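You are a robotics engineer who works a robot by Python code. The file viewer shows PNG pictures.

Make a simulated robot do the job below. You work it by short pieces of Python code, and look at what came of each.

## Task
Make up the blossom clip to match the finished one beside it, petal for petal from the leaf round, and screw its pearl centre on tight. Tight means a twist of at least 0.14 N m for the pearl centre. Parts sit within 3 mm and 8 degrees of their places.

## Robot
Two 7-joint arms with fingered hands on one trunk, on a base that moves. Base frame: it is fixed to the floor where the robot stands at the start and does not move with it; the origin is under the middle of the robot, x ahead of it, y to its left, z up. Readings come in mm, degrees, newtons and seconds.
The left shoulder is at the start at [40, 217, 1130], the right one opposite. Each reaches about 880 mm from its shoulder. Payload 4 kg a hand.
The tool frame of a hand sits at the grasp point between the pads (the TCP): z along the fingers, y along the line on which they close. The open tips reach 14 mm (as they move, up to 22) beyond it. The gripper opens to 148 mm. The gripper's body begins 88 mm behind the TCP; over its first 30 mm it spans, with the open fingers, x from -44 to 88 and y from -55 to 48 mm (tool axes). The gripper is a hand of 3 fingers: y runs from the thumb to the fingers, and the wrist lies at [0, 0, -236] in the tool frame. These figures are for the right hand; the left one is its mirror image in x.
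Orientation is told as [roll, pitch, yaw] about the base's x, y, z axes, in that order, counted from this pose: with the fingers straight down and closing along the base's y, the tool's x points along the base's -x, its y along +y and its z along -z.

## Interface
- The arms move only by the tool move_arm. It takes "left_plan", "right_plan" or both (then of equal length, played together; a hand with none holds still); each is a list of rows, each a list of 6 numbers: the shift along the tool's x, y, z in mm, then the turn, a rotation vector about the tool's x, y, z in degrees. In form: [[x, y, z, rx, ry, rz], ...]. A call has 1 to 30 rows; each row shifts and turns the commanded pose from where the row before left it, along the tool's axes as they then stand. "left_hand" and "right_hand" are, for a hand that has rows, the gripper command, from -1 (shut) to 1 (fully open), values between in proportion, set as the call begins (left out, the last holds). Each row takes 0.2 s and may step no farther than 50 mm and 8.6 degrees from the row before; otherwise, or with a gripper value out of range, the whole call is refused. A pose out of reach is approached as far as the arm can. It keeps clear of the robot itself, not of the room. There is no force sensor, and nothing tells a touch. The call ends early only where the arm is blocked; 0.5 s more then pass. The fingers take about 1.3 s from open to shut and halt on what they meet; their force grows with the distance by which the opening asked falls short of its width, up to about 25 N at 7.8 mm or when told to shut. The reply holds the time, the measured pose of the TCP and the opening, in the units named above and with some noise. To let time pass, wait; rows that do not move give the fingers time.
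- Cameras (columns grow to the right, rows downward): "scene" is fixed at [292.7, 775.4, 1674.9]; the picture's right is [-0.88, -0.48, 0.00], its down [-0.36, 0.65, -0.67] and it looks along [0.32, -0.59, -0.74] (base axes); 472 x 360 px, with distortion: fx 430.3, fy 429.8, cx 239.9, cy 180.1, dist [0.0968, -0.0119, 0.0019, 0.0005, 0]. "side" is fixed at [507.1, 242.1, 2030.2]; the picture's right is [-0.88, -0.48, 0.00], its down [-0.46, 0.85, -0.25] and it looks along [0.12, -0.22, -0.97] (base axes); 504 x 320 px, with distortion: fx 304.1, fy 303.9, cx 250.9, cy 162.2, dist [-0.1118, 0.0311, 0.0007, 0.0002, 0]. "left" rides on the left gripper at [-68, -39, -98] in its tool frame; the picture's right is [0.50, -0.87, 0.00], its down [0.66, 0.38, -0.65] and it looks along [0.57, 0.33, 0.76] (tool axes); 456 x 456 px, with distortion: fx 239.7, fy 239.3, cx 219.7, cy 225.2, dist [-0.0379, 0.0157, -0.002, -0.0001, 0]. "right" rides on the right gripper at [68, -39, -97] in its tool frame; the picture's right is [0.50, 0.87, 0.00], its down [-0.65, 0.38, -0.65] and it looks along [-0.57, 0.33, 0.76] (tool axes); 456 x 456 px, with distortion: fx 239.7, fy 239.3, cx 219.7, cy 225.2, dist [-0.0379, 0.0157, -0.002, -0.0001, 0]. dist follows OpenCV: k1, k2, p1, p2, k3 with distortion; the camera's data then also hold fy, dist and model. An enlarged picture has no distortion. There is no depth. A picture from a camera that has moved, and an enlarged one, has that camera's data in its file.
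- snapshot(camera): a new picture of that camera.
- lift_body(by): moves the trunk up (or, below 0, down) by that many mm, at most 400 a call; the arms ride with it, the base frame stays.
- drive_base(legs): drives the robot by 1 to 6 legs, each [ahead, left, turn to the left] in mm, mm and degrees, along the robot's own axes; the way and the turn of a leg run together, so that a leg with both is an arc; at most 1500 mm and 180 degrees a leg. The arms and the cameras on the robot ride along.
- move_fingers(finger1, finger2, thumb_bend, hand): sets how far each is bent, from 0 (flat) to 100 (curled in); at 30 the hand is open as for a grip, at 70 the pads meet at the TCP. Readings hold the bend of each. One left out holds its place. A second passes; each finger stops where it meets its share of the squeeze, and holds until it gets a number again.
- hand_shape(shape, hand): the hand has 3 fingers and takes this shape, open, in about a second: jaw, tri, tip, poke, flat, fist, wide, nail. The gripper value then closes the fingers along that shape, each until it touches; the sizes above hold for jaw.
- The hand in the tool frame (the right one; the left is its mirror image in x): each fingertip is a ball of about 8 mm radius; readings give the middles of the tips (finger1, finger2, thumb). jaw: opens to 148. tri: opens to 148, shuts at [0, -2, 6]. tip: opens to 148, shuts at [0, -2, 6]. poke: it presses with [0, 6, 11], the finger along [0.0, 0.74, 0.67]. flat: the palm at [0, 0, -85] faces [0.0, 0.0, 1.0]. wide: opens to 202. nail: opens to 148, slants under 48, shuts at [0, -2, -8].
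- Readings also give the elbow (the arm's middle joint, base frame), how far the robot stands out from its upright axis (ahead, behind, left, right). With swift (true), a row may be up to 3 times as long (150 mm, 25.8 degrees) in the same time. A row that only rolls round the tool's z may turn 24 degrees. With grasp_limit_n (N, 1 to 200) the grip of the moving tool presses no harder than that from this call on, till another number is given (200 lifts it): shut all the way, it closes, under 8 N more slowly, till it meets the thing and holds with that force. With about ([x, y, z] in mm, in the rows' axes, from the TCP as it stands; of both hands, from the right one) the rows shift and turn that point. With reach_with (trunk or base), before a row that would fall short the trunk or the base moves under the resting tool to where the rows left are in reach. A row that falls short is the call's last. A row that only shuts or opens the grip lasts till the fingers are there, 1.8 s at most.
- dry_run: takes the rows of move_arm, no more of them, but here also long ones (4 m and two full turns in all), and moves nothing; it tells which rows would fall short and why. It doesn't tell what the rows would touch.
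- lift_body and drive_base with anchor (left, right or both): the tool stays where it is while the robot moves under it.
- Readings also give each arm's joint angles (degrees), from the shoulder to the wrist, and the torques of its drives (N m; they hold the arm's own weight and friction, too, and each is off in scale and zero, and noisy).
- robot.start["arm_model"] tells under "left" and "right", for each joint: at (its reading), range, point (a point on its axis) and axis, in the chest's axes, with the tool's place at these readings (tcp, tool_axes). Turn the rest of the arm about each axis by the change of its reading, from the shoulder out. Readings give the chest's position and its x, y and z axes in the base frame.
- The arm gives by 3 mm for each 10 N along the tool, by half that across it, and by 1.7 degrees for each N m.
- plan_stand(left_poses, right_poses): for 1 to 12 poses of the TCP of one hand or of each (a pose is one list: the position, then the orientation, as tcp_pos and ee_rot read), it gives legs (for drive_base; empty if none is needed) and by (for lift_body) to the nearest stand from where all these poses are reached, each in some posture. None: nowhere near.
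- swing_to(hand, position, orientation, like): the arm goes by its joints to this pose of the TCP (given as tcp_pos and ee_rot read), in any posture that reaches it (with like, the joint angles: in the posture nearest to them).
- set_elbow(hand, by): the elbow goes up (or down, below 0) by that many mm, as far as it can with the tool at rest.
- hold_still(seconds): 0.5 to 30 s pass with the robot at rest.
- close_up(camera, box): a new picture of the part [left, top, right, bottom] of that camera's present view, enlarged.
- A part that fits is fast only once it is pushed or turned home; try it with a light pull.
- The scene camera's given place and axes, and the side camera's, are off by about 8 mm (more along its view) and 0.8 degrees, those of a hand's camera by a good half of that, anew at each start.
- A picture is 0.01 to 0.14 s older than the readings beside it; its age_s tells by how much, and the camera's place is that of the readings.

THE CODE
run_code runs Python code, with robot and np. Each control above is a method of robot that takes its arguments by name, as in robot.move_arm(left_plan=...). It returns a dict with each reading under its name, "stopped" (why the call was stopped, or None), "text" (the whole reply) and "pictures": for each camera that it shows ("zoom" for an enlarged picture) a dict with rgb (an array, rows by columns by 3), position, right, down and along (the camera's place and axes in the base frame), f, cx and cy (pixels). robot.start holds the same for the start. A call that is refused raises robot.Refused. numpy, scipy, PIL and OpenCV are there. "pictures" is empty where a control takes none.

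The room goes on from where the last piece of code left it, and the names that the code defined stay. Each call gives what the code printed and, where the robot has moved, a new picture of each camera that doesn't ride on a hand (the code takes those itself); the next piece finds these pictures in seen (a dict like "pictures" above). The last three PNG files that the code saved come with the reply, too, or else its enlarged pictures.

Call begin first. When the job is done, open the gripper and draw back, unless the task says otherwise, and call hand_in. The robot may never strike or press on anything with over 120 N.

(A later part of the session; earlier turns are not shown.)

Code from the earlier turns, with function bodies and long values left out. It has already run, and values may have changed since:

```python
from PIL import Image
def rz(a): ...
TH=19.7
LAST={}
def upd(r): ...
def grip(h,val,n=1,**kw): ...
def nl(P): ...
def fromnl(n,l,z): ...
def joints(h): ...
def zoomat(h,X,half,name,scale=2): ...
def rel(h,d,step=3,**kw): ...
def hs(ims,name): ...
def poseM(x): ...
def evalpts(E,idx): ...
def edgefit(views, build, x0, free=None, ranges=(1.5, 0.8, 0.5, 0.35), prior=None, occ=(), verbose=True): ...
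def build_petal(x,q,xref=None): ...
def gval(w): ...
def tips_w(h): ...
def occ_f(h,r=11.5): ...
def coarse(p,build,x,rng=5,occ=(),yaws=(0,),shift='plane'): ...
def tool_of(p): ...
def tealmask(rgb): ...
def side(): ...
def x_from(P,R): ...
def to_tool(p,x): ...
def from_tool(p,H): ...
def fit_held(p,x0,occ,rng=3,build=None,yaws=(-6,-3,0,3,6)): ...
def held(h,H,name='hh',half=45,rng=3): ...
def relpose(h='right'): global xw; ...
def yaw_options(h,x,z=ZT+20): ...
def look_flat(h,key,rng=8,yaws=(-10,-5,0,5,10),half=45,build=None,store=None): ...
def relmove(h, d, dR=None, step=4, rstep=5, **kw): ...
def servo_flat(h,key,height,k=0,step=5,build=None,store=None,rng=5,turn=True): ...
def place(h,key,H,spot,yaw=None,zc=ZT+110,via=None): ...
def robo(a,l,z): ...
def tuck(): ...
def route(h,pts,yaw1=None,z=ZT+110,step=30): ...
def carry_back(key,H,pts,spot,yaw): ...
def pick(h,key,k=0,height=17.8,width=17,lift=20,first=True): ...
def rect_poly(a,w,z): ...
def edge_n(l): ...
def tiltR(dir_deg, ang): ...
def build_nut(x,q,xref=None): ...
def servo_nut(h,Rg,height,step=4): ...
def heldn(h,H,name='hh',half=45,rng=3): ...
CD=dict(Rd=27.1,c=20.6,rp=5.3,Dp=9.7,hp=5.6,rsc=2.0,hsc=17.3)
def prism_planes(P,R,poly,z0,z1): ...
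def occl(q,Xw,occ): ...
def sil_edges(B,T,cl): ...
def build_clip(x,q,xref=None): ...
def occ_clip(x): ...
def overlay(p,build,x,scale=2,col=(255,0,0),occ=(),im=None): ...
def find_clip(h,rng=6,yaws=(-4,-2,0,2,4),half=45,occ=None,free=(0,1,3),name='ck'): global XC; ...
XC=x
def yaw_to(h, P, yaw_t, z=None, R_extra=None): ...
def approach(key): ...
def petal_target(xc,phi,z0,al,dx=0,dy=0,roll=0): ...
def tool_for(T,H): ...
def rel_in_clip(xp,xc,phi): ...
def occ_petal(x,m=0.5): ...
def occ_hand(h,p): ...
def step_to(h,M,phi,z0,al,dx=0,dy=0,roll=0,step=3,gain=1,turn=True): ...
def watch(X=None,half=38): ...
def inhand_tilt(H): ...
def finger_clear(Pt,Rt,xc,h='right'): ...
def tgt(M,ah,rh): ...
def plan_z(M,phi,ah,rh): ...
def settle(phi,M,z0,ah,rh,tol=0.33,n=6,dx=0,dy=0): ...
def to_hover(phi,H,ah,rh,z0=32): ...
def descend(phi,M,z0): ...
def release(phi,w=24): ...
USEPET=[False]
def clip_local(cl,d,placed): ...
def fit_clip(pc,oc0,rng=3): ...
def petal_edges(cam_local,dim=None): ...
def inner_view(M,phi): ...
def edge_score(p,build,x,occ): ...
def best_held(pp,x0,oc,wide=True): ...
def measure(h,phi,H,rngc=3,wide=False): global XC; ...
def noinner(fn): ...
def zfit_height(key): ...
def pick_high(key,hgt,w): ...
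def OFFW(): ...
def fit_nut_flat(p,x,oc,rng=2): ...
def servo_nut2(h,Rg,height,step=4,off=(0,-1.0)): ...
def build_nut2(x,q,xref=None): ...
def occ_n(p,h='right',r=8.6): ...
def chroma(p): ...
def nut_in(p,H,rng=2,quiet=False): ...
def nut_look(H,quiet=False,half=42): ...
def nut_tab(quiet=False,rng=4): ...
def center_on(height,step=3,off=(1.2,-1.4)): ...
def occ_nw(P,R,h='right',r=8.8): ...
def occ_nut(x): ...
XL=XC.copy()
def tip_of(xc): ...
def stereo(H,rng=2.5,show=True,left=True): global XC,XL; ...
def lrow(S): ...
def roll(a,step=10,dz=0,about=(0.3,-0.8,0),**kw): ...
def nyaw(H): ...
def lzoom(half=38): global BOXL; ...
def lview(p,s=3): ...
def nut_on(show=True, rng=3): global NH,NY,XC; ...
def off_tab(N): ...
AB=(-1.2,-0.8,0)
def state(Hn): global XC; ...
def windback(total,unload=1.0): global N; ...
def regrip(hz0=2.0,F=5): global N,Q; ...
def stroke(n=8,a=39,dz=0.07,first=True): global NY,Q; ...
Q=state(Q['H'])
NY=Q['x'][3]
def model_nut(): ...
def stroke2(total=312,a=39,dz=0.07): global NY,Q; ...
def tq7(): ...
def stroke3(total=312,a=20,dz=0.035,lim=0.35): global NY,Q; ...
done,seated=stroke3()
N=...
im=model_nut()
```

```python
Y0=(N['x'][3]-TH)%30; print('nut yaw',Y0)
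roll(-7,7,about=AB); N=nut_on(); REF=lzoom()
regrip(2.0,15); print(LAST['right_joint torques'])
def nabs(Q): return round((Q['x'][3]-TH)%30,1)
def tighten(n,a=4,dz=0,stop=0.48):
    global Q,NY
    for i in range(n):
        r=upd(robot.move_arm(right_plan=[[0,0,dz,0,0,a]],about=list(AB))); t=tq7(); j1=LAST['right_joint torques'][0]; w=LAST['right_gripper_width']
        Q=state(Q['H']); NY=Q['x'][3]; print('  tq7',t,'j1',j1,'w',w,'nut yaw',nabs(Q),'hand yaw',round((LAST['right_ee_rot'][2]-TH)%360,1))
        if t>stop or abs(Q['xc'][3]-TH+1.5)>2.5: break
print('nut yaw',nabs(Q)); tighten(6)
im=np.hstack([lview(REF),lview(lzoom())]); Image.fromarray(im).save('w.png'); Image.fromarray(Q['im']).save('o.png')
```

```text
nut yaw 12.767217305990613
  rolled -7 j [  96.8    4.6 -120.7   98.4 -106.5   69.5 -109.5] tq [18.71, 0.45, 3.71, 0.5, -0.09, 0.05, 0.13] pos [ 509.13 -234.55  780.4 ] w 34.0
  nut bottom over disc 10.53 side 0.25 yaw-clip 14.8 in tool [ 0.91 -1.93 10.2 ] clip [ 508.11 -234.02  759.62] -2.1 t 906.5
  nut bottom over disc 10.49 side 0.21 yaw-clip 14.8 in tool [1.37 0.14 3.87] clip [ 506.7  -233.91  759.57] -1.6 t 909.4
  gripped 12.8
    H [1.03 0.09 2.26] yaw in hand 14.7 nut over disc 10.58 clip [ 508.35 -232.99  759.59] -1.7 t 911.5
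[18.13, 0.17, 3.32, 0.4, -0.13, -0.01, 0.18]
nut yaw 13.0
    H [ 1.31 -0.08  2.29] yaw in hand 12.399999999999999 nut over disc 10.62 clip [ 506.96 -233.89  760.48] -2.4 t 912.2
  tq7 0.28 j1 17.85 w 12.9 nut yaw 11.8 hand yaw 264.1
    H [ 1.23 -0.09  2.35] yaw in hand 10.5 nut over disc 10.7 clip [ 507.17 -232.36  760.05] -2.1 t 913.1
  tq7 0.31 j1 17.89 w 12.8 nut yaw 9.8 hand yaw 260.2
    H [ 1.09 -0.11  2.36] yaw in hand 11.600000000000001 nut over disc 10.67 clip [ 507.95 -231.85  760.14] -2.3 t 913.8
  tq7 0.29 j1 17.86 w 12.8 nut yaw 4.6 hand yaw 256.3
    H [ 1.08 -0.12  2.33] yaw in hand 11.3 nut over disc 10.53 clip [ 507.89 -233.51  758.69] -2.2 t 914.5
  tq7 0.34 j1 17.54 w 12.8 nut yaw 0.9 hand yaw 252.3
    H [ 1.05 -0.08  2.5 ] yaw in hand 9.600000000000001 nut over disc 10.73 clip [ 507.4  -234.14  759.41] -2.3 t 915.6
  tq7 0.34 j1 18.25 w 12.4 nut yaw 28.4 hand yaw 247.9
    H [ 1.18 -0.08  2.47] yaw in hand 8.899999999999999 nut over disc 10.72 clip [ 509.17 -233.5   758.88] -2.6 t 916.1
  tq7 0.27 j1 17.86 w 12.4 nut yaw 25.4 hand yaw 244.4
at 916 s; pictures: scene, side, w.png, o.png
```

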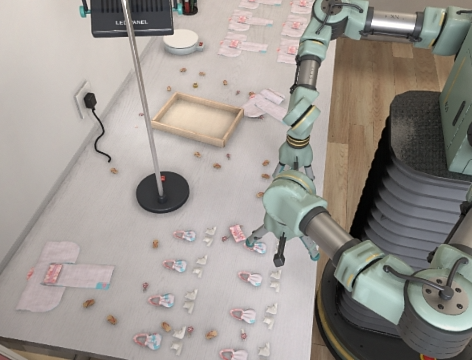

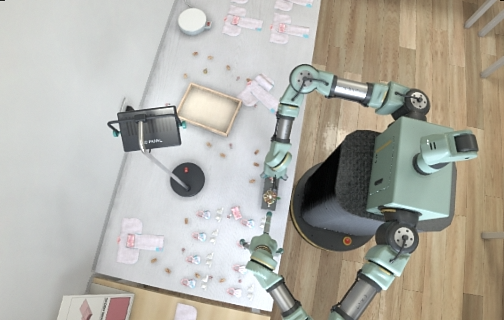

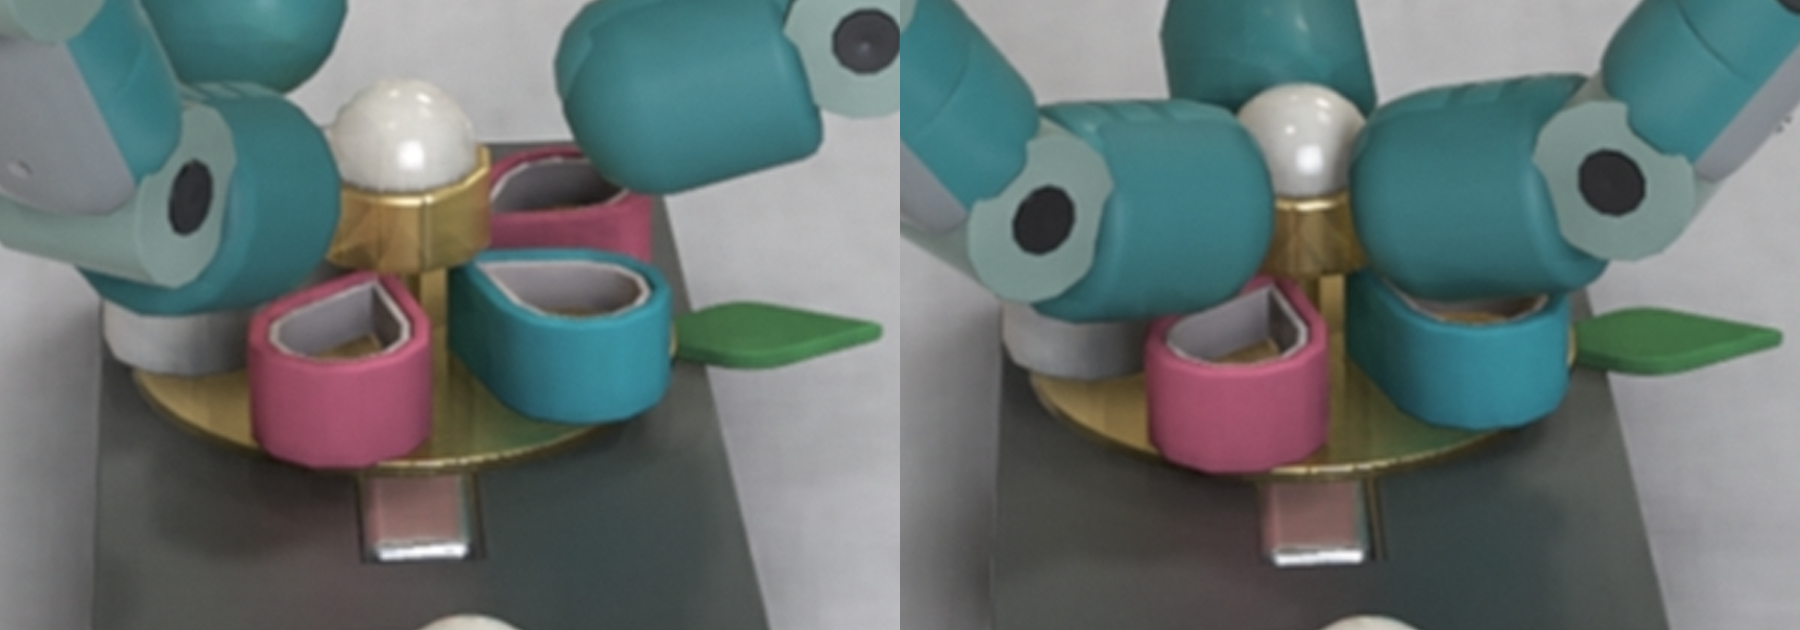

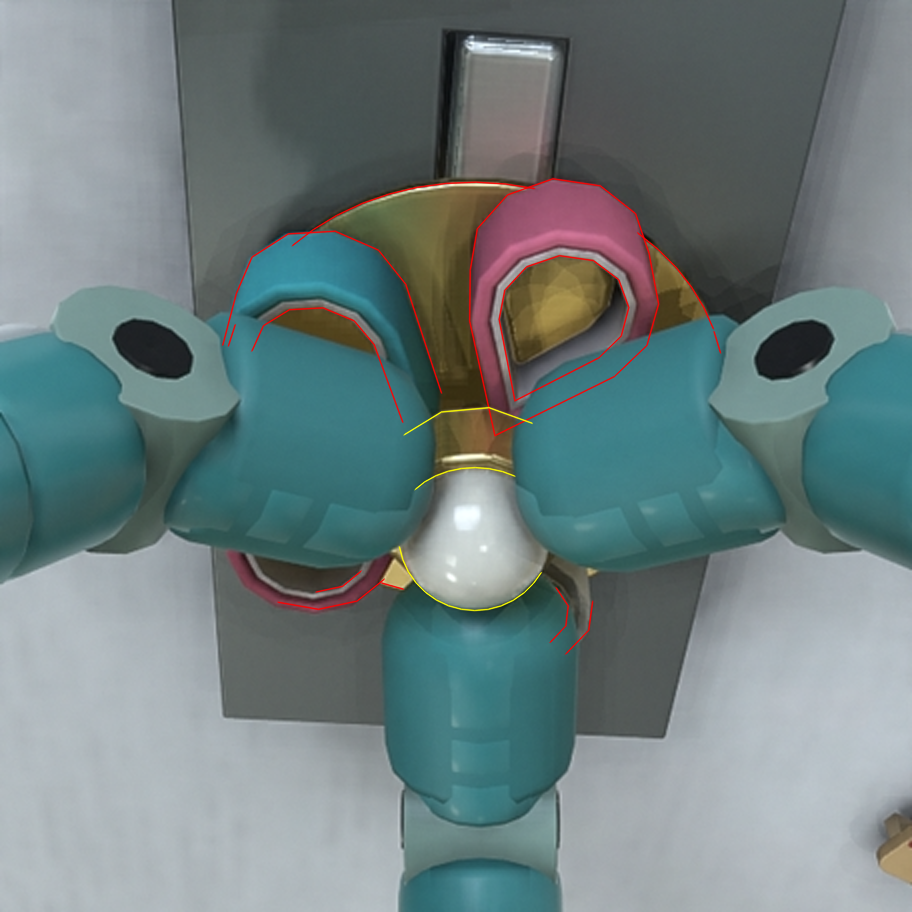

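```python
tighten(8,5)
im=np.hstack([lview(REF),lview(lzoom())]); Image.fromarray(im).save('w.png'); Image.fromarray(Q['im']).save('o.png')
```

```text
H [ 1.43 -0.14  2.46] yaw in hand 8.600000000000001 nut over disc 10.46 clip [ 507.48 -234.33  759.11] -2.6 t 916.9
  tq7 0.36 j1 17.98 w 12.3 nut yaw 20.4 hand yaw 239.1
    H [ 1.5  -0.15  2.51] yaw in hand 7.600000000000001 nut over disc 10.39 clip [ 509.03 -233.58  761.02] -2.8 t 917.7
  tq7 0.36 j1 19.34 w 12.6 nut yaw 16.5 hand yaw 234.3
    H [ 1.44 -0.13  2.59] yaw in hand 7.199999999999999 nut over disc 10.35 clip [ 507.89 -233.84  760.07] -2.8 t 918.4
  tq7 0.37 j1 18.14 w 12.7 nut yaw 11.8 hand yaw 229.1
    H [ 1.49 -0.13  2.53] yaw in hand 7.899999999999999 nut over disc 10.45 clip [ 509.08 -234.04  760.51] -2.6 t 919.4
  tq7 0.29 j1 19.22 w 12.7 nut yaw 6.2 hand yaw 224.1
    H [ 1.49 -0.1   2.55] yaw in hand 8.0 nut over disc 10.37 clip [ 508.5  -234.08  758.85] -2.7 t 920.1
  tq7 0.33 j1 18.72 w 12.7 nut yaw 1.0 hand yaw 219.1
    H [ 1.41 -0.02  2.63] yaw in hand 8.600000000000001 nut over disc 10.34 clip [ 509.24 -234.41  759.56] -2.6 t 920.8
  tq7 0.4 j1 17.95 w 12.7 nut yaw 25.9 hand yaw 214.5
    H [1.38 0.   2.72] yaw in hand 8.3 nut over disc 10.32 clip [ 509.16 -235.6   760.2 ] -2.8 t 921.4
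  tq7 0.4 j1 18.38 w 12.7 nut yaw 21.0 hand yaw 209.3
    H [ 1.49 -0.11  2.59] yaw in hand 5.699999999999999 nut over disc 10.31 clip [ 508.17 -234.68  759.39] -2.9 t 922.1
  tq7 0.38 j1 18.3 w 12.7 nut yaw 18.6 hand yaw 204.3
at 922 s; pictures: scene, side, w.png, o.png
```

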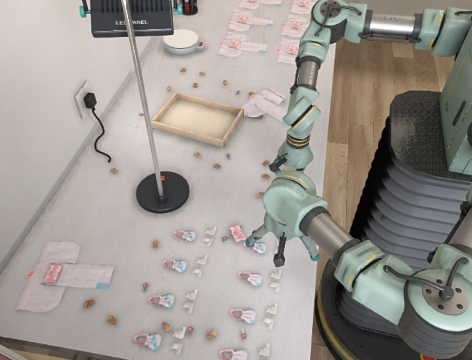

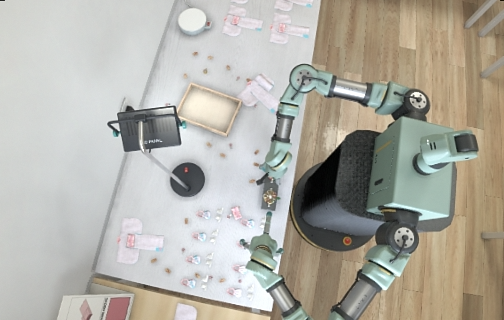

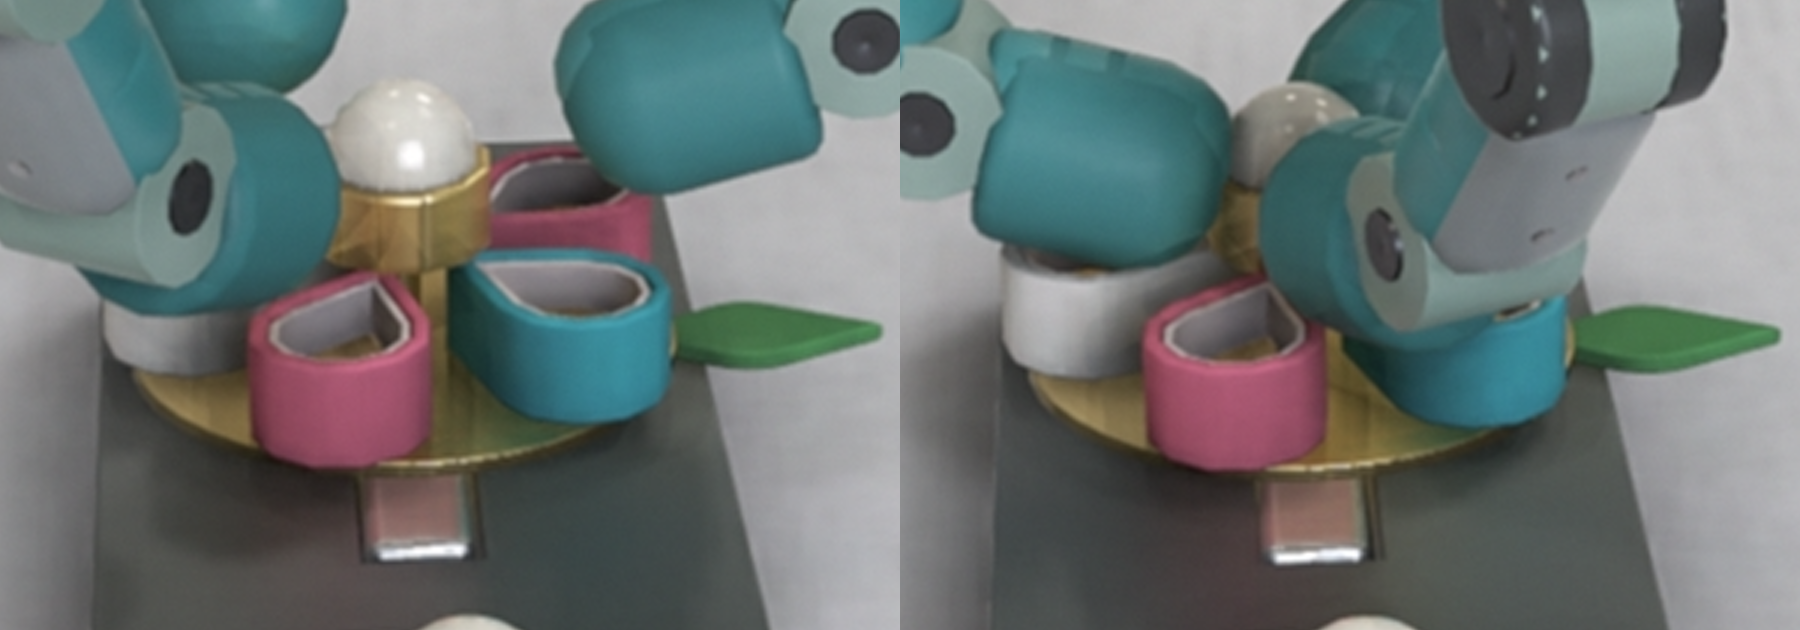

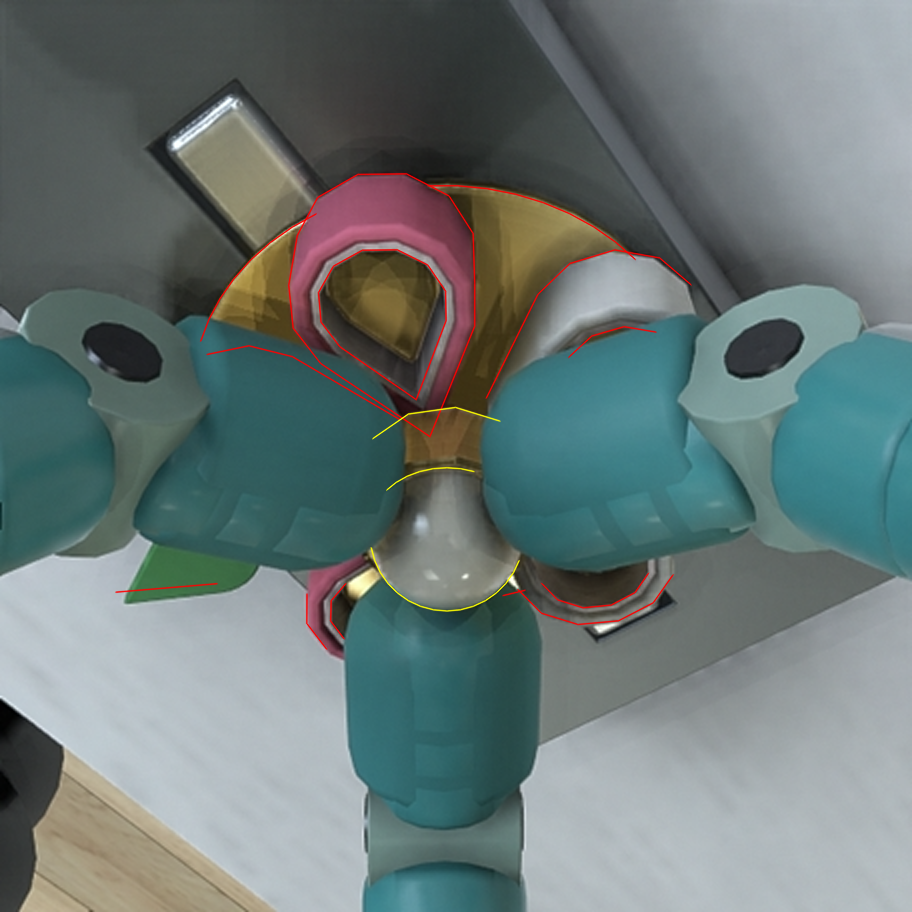

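```python
grip('right',-1,grasp_limit_n=20); Q=state(Q['H']); print(LAST['right_gripper_width'],tq7())
tighten(6,5,stop=0.5)
im=np.hstack([lview(REF),lview(lzoom())]); Image.fromarray(im).save('w.png'); Image.fromarray(Q['im']).save('o.png')
```

```text
H [ 1.43 -0.04  2.6 ] yaw in hand 6.800000000000001 nut over disc 10.27 clip [ 509.48 -234.99  758.22] -2.8 t 922.7
12.7 0.32
    H [ 1.44 -0.07  2.6 ] yaw in hand 6.899999999999999 nut over disc 10.2 clip [ 508.23 -235.73  759.37] -2.9 t 923.5
  tq7 0.39 j1 18.12 w 12.6 nut yaw 12.2 hand yaw 199.2
    H [ 1.69 -0.19  2.31] yaw in hand 4.0 nut over disc 10.4 clip [ 507.95 -235.57  759.2 ] -3.0 t 924.2
  tq7 0.42 j1 19.37 w 12.6 nut yaw 10.0 hand yaw 194.0
    H [ 1.57 -0.08  2.4 ] yaw in hand 5.5 nut over disc 10.36 clip [ 507.87 -237.07  759.24] -2.8 t 925.1
  tq7 0.29 j1 17.2 w 12.6 nut yaw 3.9 hand yaw 189.4
    H [ 1.62 -0.08  2.36] yaw in hand 4.800000000000001 nut over disc 10.36 clip [ 508.11 -236.63  758.44] -2.7 t 925.8
  tq7 0.4 j1 17.51 w 12.6 nut yaw 29.7 hand yaw 184.4
    H [1.36 0.2  2.56] yaw in hand 2.6999999999999993 nut over disc 10.71 clip [ 506.99 -236.48  758.65] -1.6 t 926.6
  tq7 0.39 j1 17.7 w 12.6 nut yaw 26.6 hand yaw 179.3
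    H [1.19 0.21 2.55] yaw in hand 29.7 nut over disc 10.73 clip [ 508.81 -237.1   758.13] -1.9 t 927.5
  tq7 0.34 j1 17.51 w 12.5 nut yaw 24.5 hand yaw 174.4
at 927 s; pictures: scene, side, w.png, o.png
```

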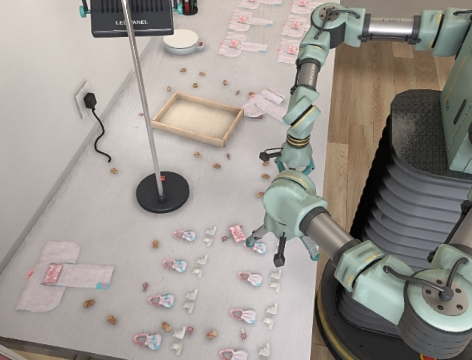

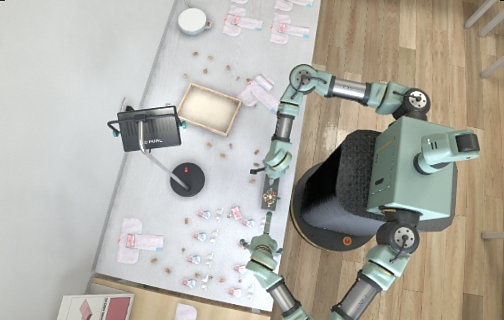

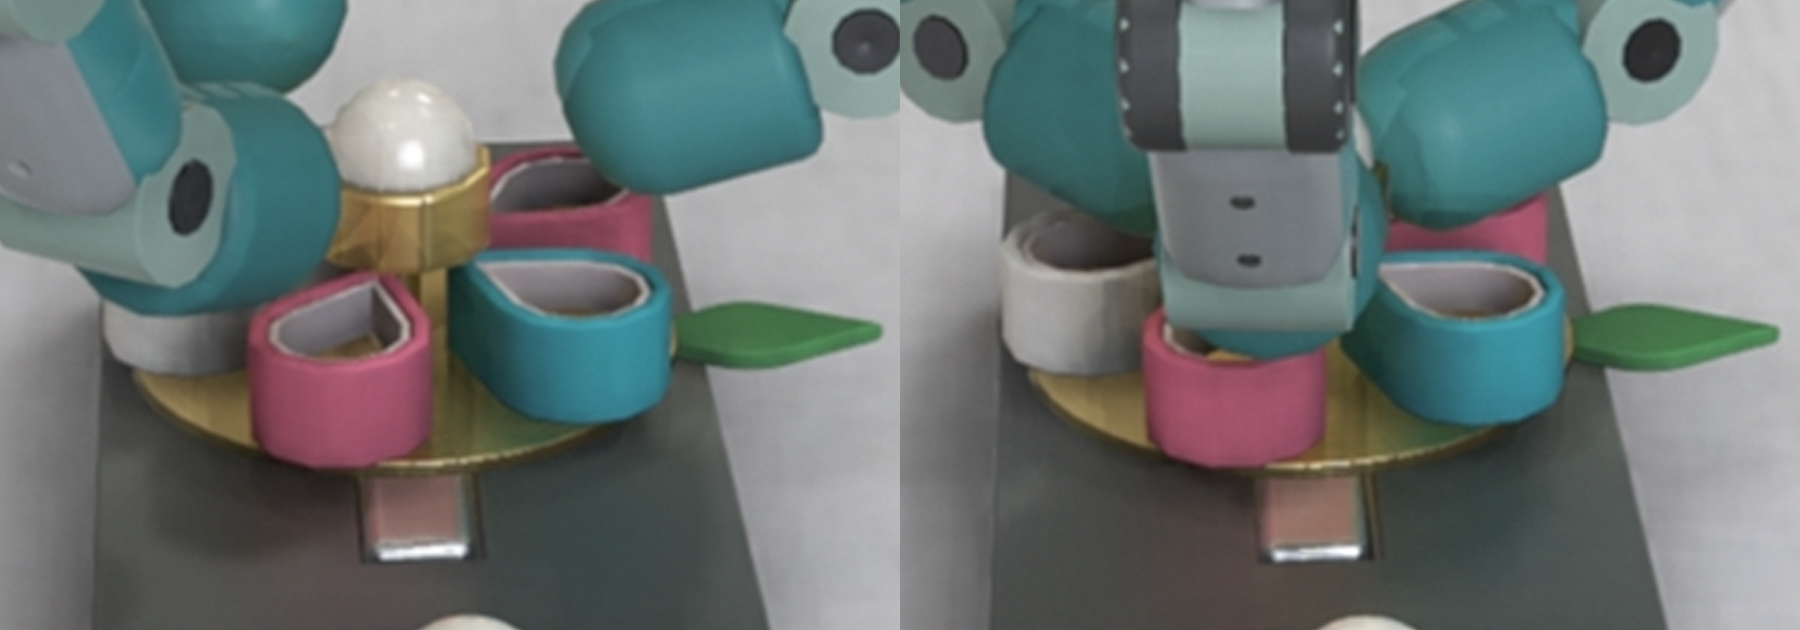

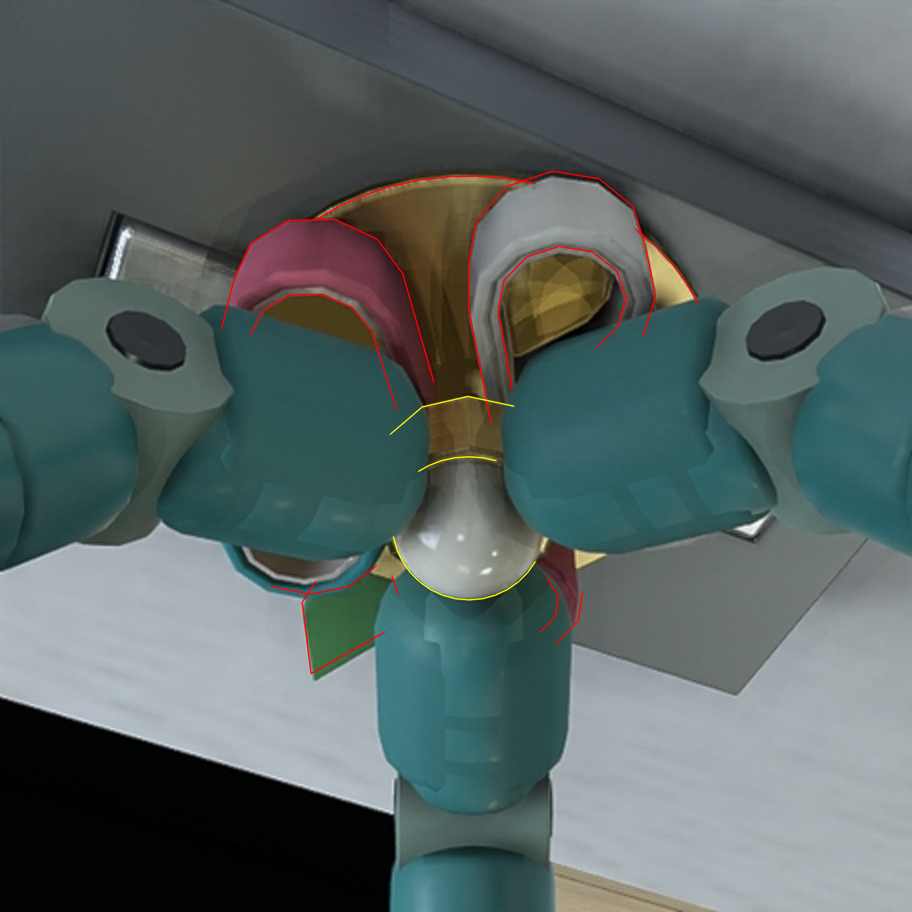

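```python
NY=Q['x'][3]; N=windback(90,0.8); print('nut yaw',nabs(N))
cur=(LAST['right_ee_rot'][2]-TH)%360; want=nabs(N)+15-3; d=(want-cur+15)%30-15; print(cur,want,d)
roll(-d,10,about=AB); N=nut_on(); print('nut yaw',nabs(N),'hand',(LAST['right_ee_rot'][2]-TH)%360)
base=[]
for i in range(3): upd(robot.move_arm(right_plan=[[0,0,0,0,0,-4]],about=list(AB)))
for i in range(6): upd(robot.move_arm(right_plan=[[0,0,0,0,0,2]],about=list(AB))); base.append(tq7())
print('free-air readings after small clockwise steps',base,np.mean(base))
N=nut_on(); YB=nabs(N); print(YB)
hs([N['im'],watch(XL[:3]+[0,0,13])],'o.png')
```

```text
rolled -90.0 j [  95.6    4.6 -120.2   98.2 -108.2   70.4 -105.2] tq [19.24, 0.8, 3.86, 1.17, 0.02, 0.0, 0.11] pos [ 508.9  -233.73  779.2 ] w 34.4
  nut bottom over disc 10.48 side 0.23 yaw-clip 27.8 in tool [ 0.03 -0.62  8.76] clip [ 508.27 -234.36  758.96] -2.4 t 931.8
   off (array([-0.12, -0.87,  0.  ]), np.float64(8.762038103127535)) yaw 263.8
nut yaw 25.5
263.8 37.5 13.699999999999989
  rolled -13.699999999999989 j [  96.4    4.1 -121.2   98.3 -106.9   69.  -118.4] tq [19.11, -0.24, 3.86, 0.64, -0.03, 0.03, 0.22] pos [ 506.75 -233.49  779.5 ] w 34.4
  nut bottom over disc 10.46 side 0.24 yaw-clip 28.0 in tool [ 0.2  -0.31  9.13] clip [ 507.47 -232.81  759.04] -2.4 t 932.7
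nut yaw 25.7 hand 277.4
free-air readings after small clockwise steps [0.25, 0.29, 0.24, 0.28, 0.25, 0.22] 0.255
  nut bottom over disc 10.46 side 0.24 yaw-clip 27.9 in tool [-0.26  0.34  8.51] clip [ 507.44 -233.59  759.66] -2.5 t 938.6
25.4
at 939 s; pictures: scene, side, o.png
```

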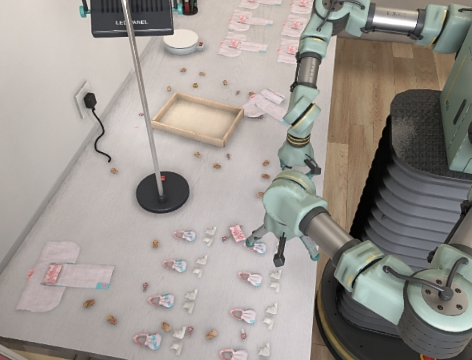

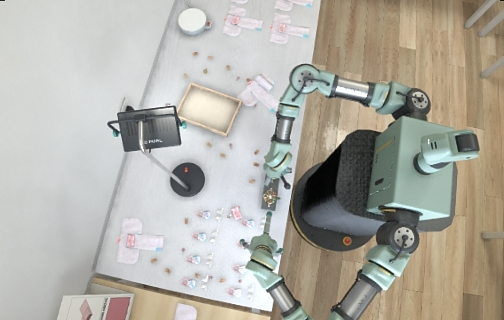

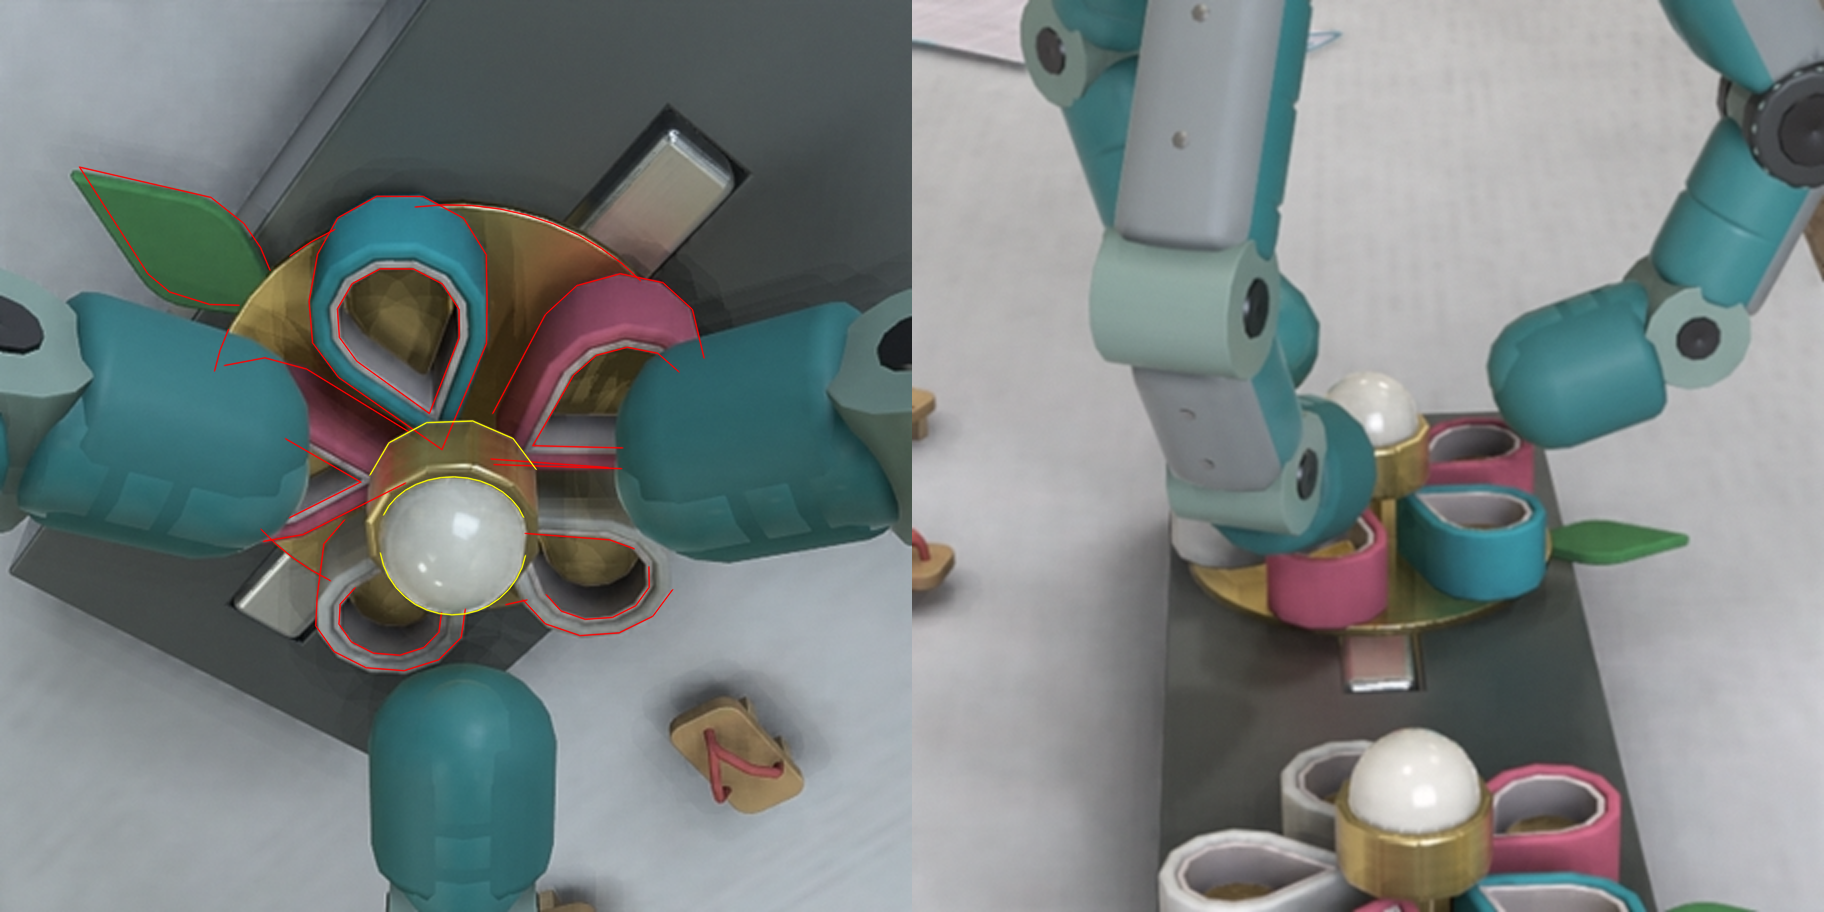

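```python
roll(-5,5,about=AB); N=nut_on()
regrip(2.0,200); print(LAST['right_joint torques'],LAST['right_fingertips'],LAST['right_bend']); print('nut yaw',nabs(Q))
tighten(7,5,stop=0.52)
im=np.hstack([lview(REF),lview(lzoom())]); Image.fromarray(im).save('w.png'); Image.fromarray(Q['im']).save('o.png')
```

```text
rolled -5 j [  96.7    3.8 -121.9   98.5 -106.8   68.3 -122.8] tq [19.24, 0.76, 2.9, 0.8, -0.06, -0.06, 0.2] pos [ 507.47 -232.68  778.3 ] w 34.4
  nut bottom over disc 10.47 side 0.2 yaw-clip 27.8 in tool [-0.32 -0.09  8.14] clip [ 507.28 -234.57  759.39] -2.5 t 939.3
  nut bottom over disc 10.47 side 0.18 yaw-clip 27.8 in tool [ 1.25 -1.59  4.48] clip [ 507.   -234.07  759.57] -1.8 t 941.6
  gripped 14.2
    H [ 1.48 -1.15  1.77] yaw in hand 15.799999999999997 nut over disc 10.44 clip [ 505.99 -233.38  760.54] -1.8 t 943.6
[18.03, 0.12, 3.73, 1.1, -0.16, 0.08, 0.24] [[11.4, 6.2, -8.5], [-11.5, 8.3, -9.1], [-0.6, -15.6, -9.7]] [73.0, 72.0, 59.0]
nut yaw 26.8
    H [ 2.15 -1.24  1.89] yaw in hand 14.299999999999997 nut over disc 10.4 clip [ 506.63 -232.8   760.48] -2.0 t 944.5
  tq7 0.18 j1 17.79 w 13.2 nut yaw 23.4 hand yaw 277.8
    H [ 2.47 -1.12  2.02] yaw in hand 7.799999999999997 nut over disc 10.13 clip [ 507.02 -233.08  759.61] -2.1 t 945.4
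  tq7 0.4 j1 16.61 w 12.4 nut yaw 25.3 hand yaw 273.1
    H [ 2.34 -1.04  2.06] yaw in hand 9.200000000000003 nut over disc 10.54 clip [ 507.53 -233.08  759.  ] -2.6 t 946.2
  tq7 0.39 j1 16.94 w 12.4 nut yaw 18.9 hand yaw 268.1
    H [ 2.26 -1.02  2.14] yaw in hand 9.599999999999994 nut over disc 10.96 clip [ 507.87 -232.98  758.13] -2.4 t 946.9
  tq7 0.41 j1 17.06 w 12.4 nut yaw 13.4 hand yaw 262.9
    H [ 2.24 -1.09  2.06] yaw in hand 26.1 nut over disc 10.8 clip [ 506.97 -233.86  759.84] -2.6 t 947.8
  tq7 0.45 j1 16.61 w 12.4 nut yaw 21.7 hand yaw 257.9
    H [ 2.17 -1.01  2.1 ] yaw in hand 11.200000000000003 nut over disc 10.77 clip [ 507.28 -233.44  758.37] -2.5 t 948.9
  tq7 0.4 j1 17.93 w 12.3 nut yaw 1.6 hand yaw 252.8
    H [ 2.07 -0.98  2.19] yaw in hand 9.799999999999997 nut over disc 10.52 clip [ 508.57 -233.27  758.14] -2.4 t 949.6
  tq7 0.49 j1 18.05 w 12.3 nut yaw 28.3 hand yaw 248.2
at 950 s; pictures: scene, side, w.png, o.png
```

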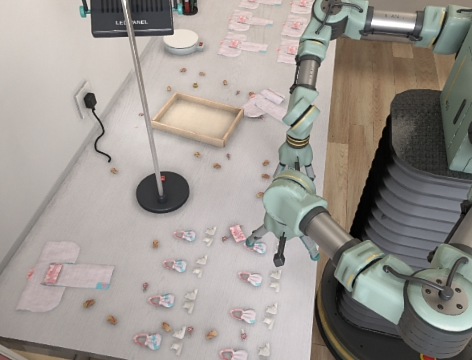

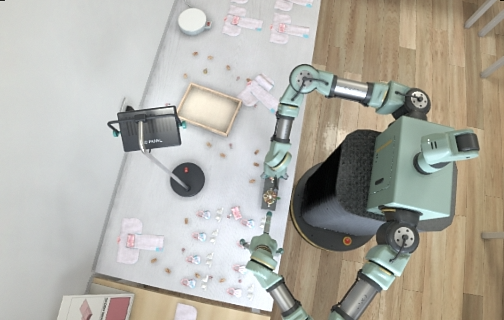

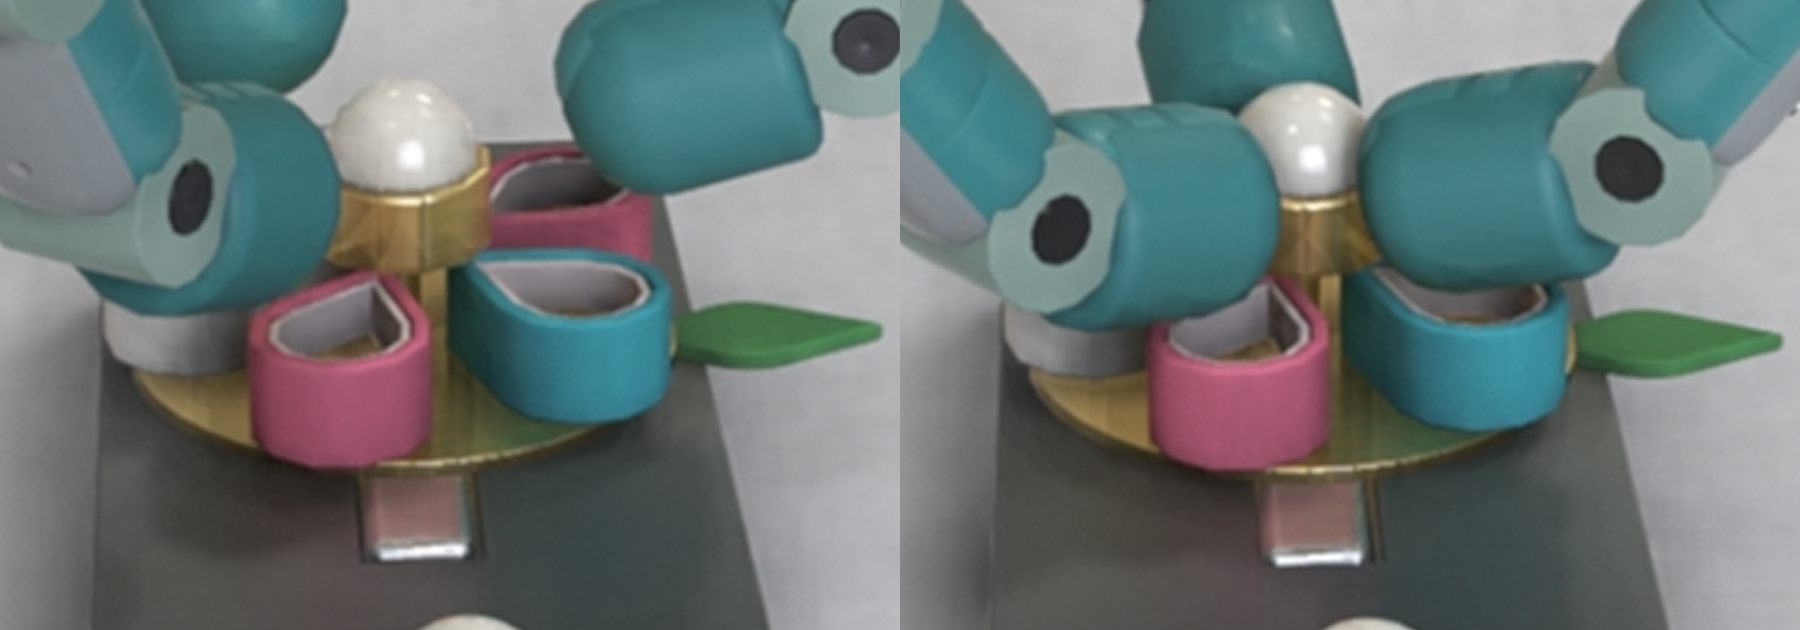

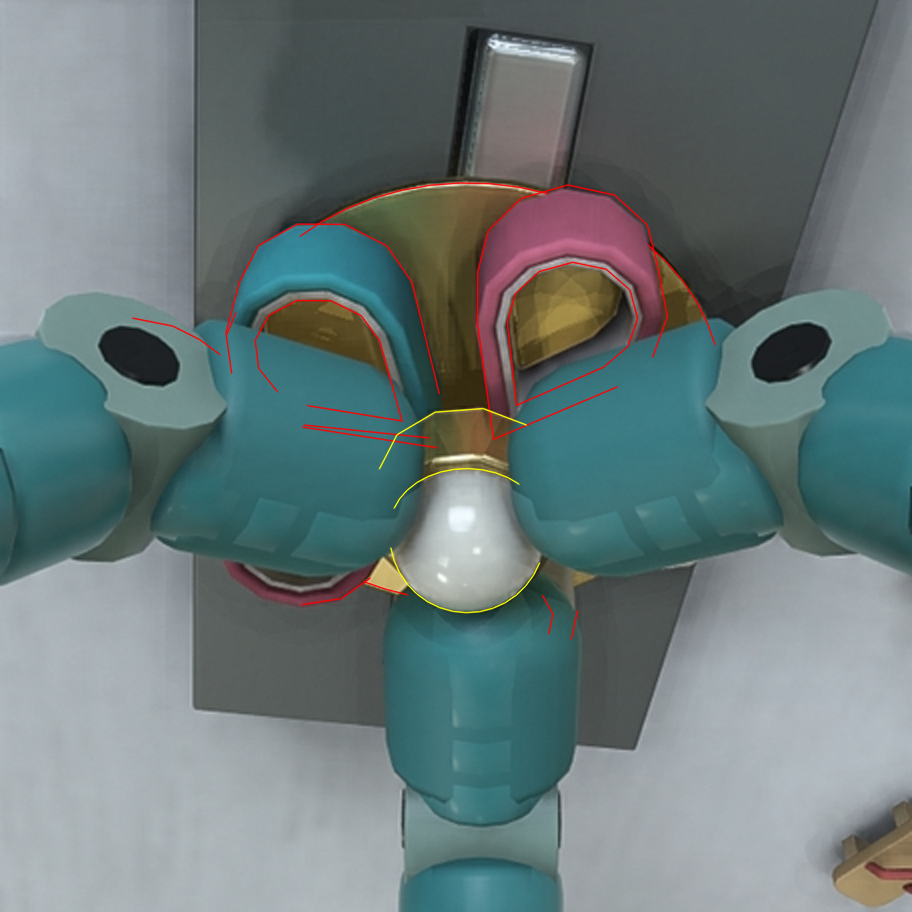

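```python
tighten(2,5,stop=0.55)
NY=Q['x'][3]; rel('right',[0,0,0.5],1); grip('right',gval(36),grasp_limit_n=200); rel('right',[0,0,8],3); upd(robot.hold_still(seconds=1))
N=nut_on(rng=4); print('nut yaw',nabs(N))
th=np.array([1,3,8,12,15,18,23,27,31,37,42,47,52,54,61,63,69,73,76,78,79,84,89,95,100,104.5]); tq=np.array([.28,.31,.29,.34,.34,.27,.36,.36,.37,.29,.33,.40,.40,.38,.39,.42,.29,.40,.39,.34,.40,.39,.41,.45,.40,.49])
c=np.polyfit(th,tq-.255,1); print(c,np.polyval(c,[104,114]))
hs([N['im'],watch(XL[:3]+[0,0,13])],'o.png')
```

```text
H [ 2.01 -0.96  2.4 ] yaw in hand 8.200000000000003 nut over disc 10.89 clip [ 509.47 -234.08  758.1 ] -2.2 t 950.3
  tq7 0.43 j1 17.28 w 12.2 nut yaw 24.9 hand yaw 243.0
    H [ 2.12 -0.95  2.3 ] yaw in hand 8.799999999999997 nut over disc 10.81 clip [ 508.78 -234.35  758.63] -2.2 t 951.0
  tq7 0.56 j1 17.64 w 12.2 nut yaw 19.3 hand yaw 238.1
  nut bottom over disc 10.21 side 0.26 yaw-clip 22.2 in tool [ 1.58 -1.07 10.98] clip [ 509.17 -234.15  759.65] -2.4 t 954.7
nut yaw 19.8
[0.   0.04] [0.18 0.19]
at 955 s; pictures: scene, side, o.png
```

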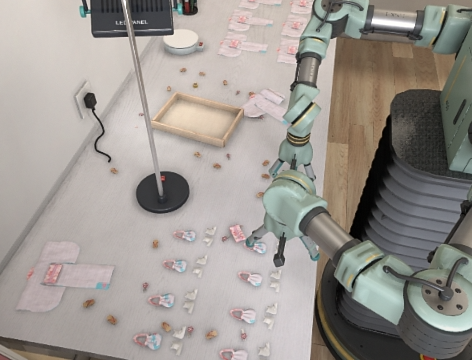

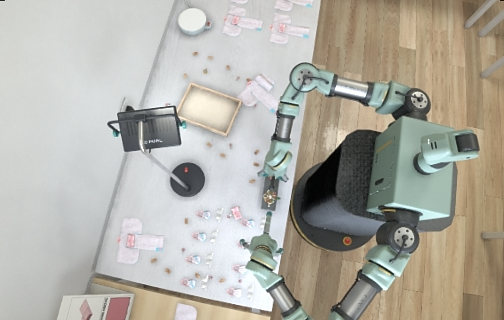

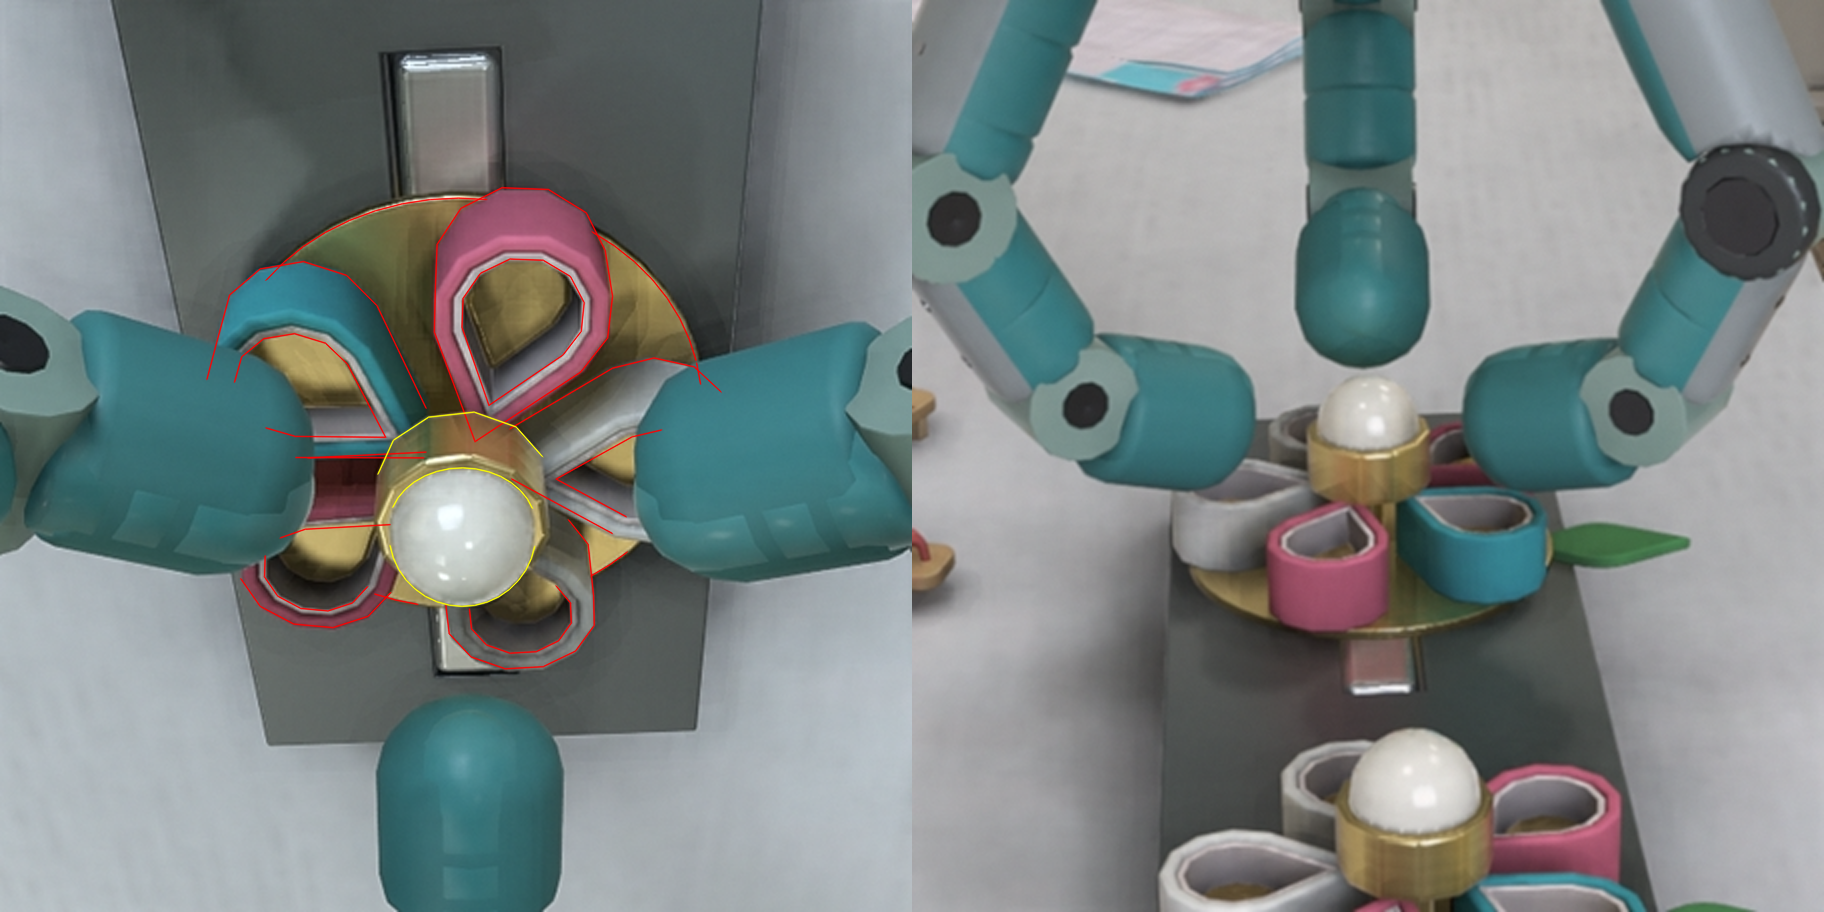

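```python
rel('right',[0,0,55],10); rel('right',rz(TH)@np.array([0,-50,0]),15); grip('right',1); upd(robot.hold_still(seconds=3))
pc=zoomat('right',XC[:3]+[0,0,6],75,'fin',0); USEPET[0]=False
ocn=occ_nut(np.r_[XC[:3]+[0,0,10.3],0,0,0])
xc=coarse(pc,build_clip,XC,4,ocn+occ_clip(XC),(0,),shift='ray'); ocn=occ_nut(np.r_[xc[:3]+[0,0,10.3],0,0,0])
xc=edgefit([pc],build_clip,xc,free=[0,1,2,3],occ=ocn+occ_clip(xc),ranges=(.8,.5,.35,.3)); print('clip',nl(xc[:3]),xc[3]-TH)
im=overlay(pc,build_clip,xc,3,occ=ocn+occ_clip(xc)); Pc,Rc=poseM(xc)
for phi in (144,72,0,288,216):
    x0=x_from(Pc+Rc@rz(phi)@[CD['c'],0,0],Rc@rz(phi))
    xp=coarse(pc,build_petal,x0,1.2,ocn,(-6,-3,0,3,6)); xp=edgefit([pc],build_petal,xp,free=[0,1,3],occ=ocn,ranges=(.5,.35,.3),verbose=False)
    xf=edgefit([pc],build_petal,xp,occ=ocn,ranges=(.35,.3),verbose=False)
    print(phi,'flat',rel_in_clip(xp,xc,phi),'free',rel_in_clip(xf,xc,phi)); im=overlay(pc,build_petal,xp,3,col=(255,255,0),occ=ocn,im=im)
USEPET[0]=True
Image.fromarray(im).resize((1000,1000)).save('o.png'); Image.fromarray(watch(fromnl(507,-190,772),48)).save('w.png')
```

```text
fit [557.67 -48.09 759.19  18.63   0.     0.  ] n [(138, 221)] med 0.047
clip [ 508.81 -233.26  759.19] -1.067588861348515
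144 flat [-0.37 -0.29  0.    2.25  0.    0.  ] free [-0.25 -0.03 -1.24  2.27  0.54 -0.51]
72 flat [-0.21 -0.39  0.    1.5   0.    0.  ] free [-0.26 -0.54 -1.64  1.76 -0.62 -0.34]
0 flat [-0.16 -0.17  0.    1.68  0.    0.  ] free [ 0.05 -0.41 -1.19  1.99 -0.15 -0.5 ]
288 flat [-0.25 -0.04  0.    2.96  0.    0.  ] free [ 0.78 -0.03 -1.83  3.12  0.82 -2.96]
216 flat [-0.42 -0.11  0.    3.28  0.    0.  ] free [ 0.2   0.14 -1.25  2.92  0.44 -1.9 ]
at 962 s; pictures: scene, side, o.png, w.png
```

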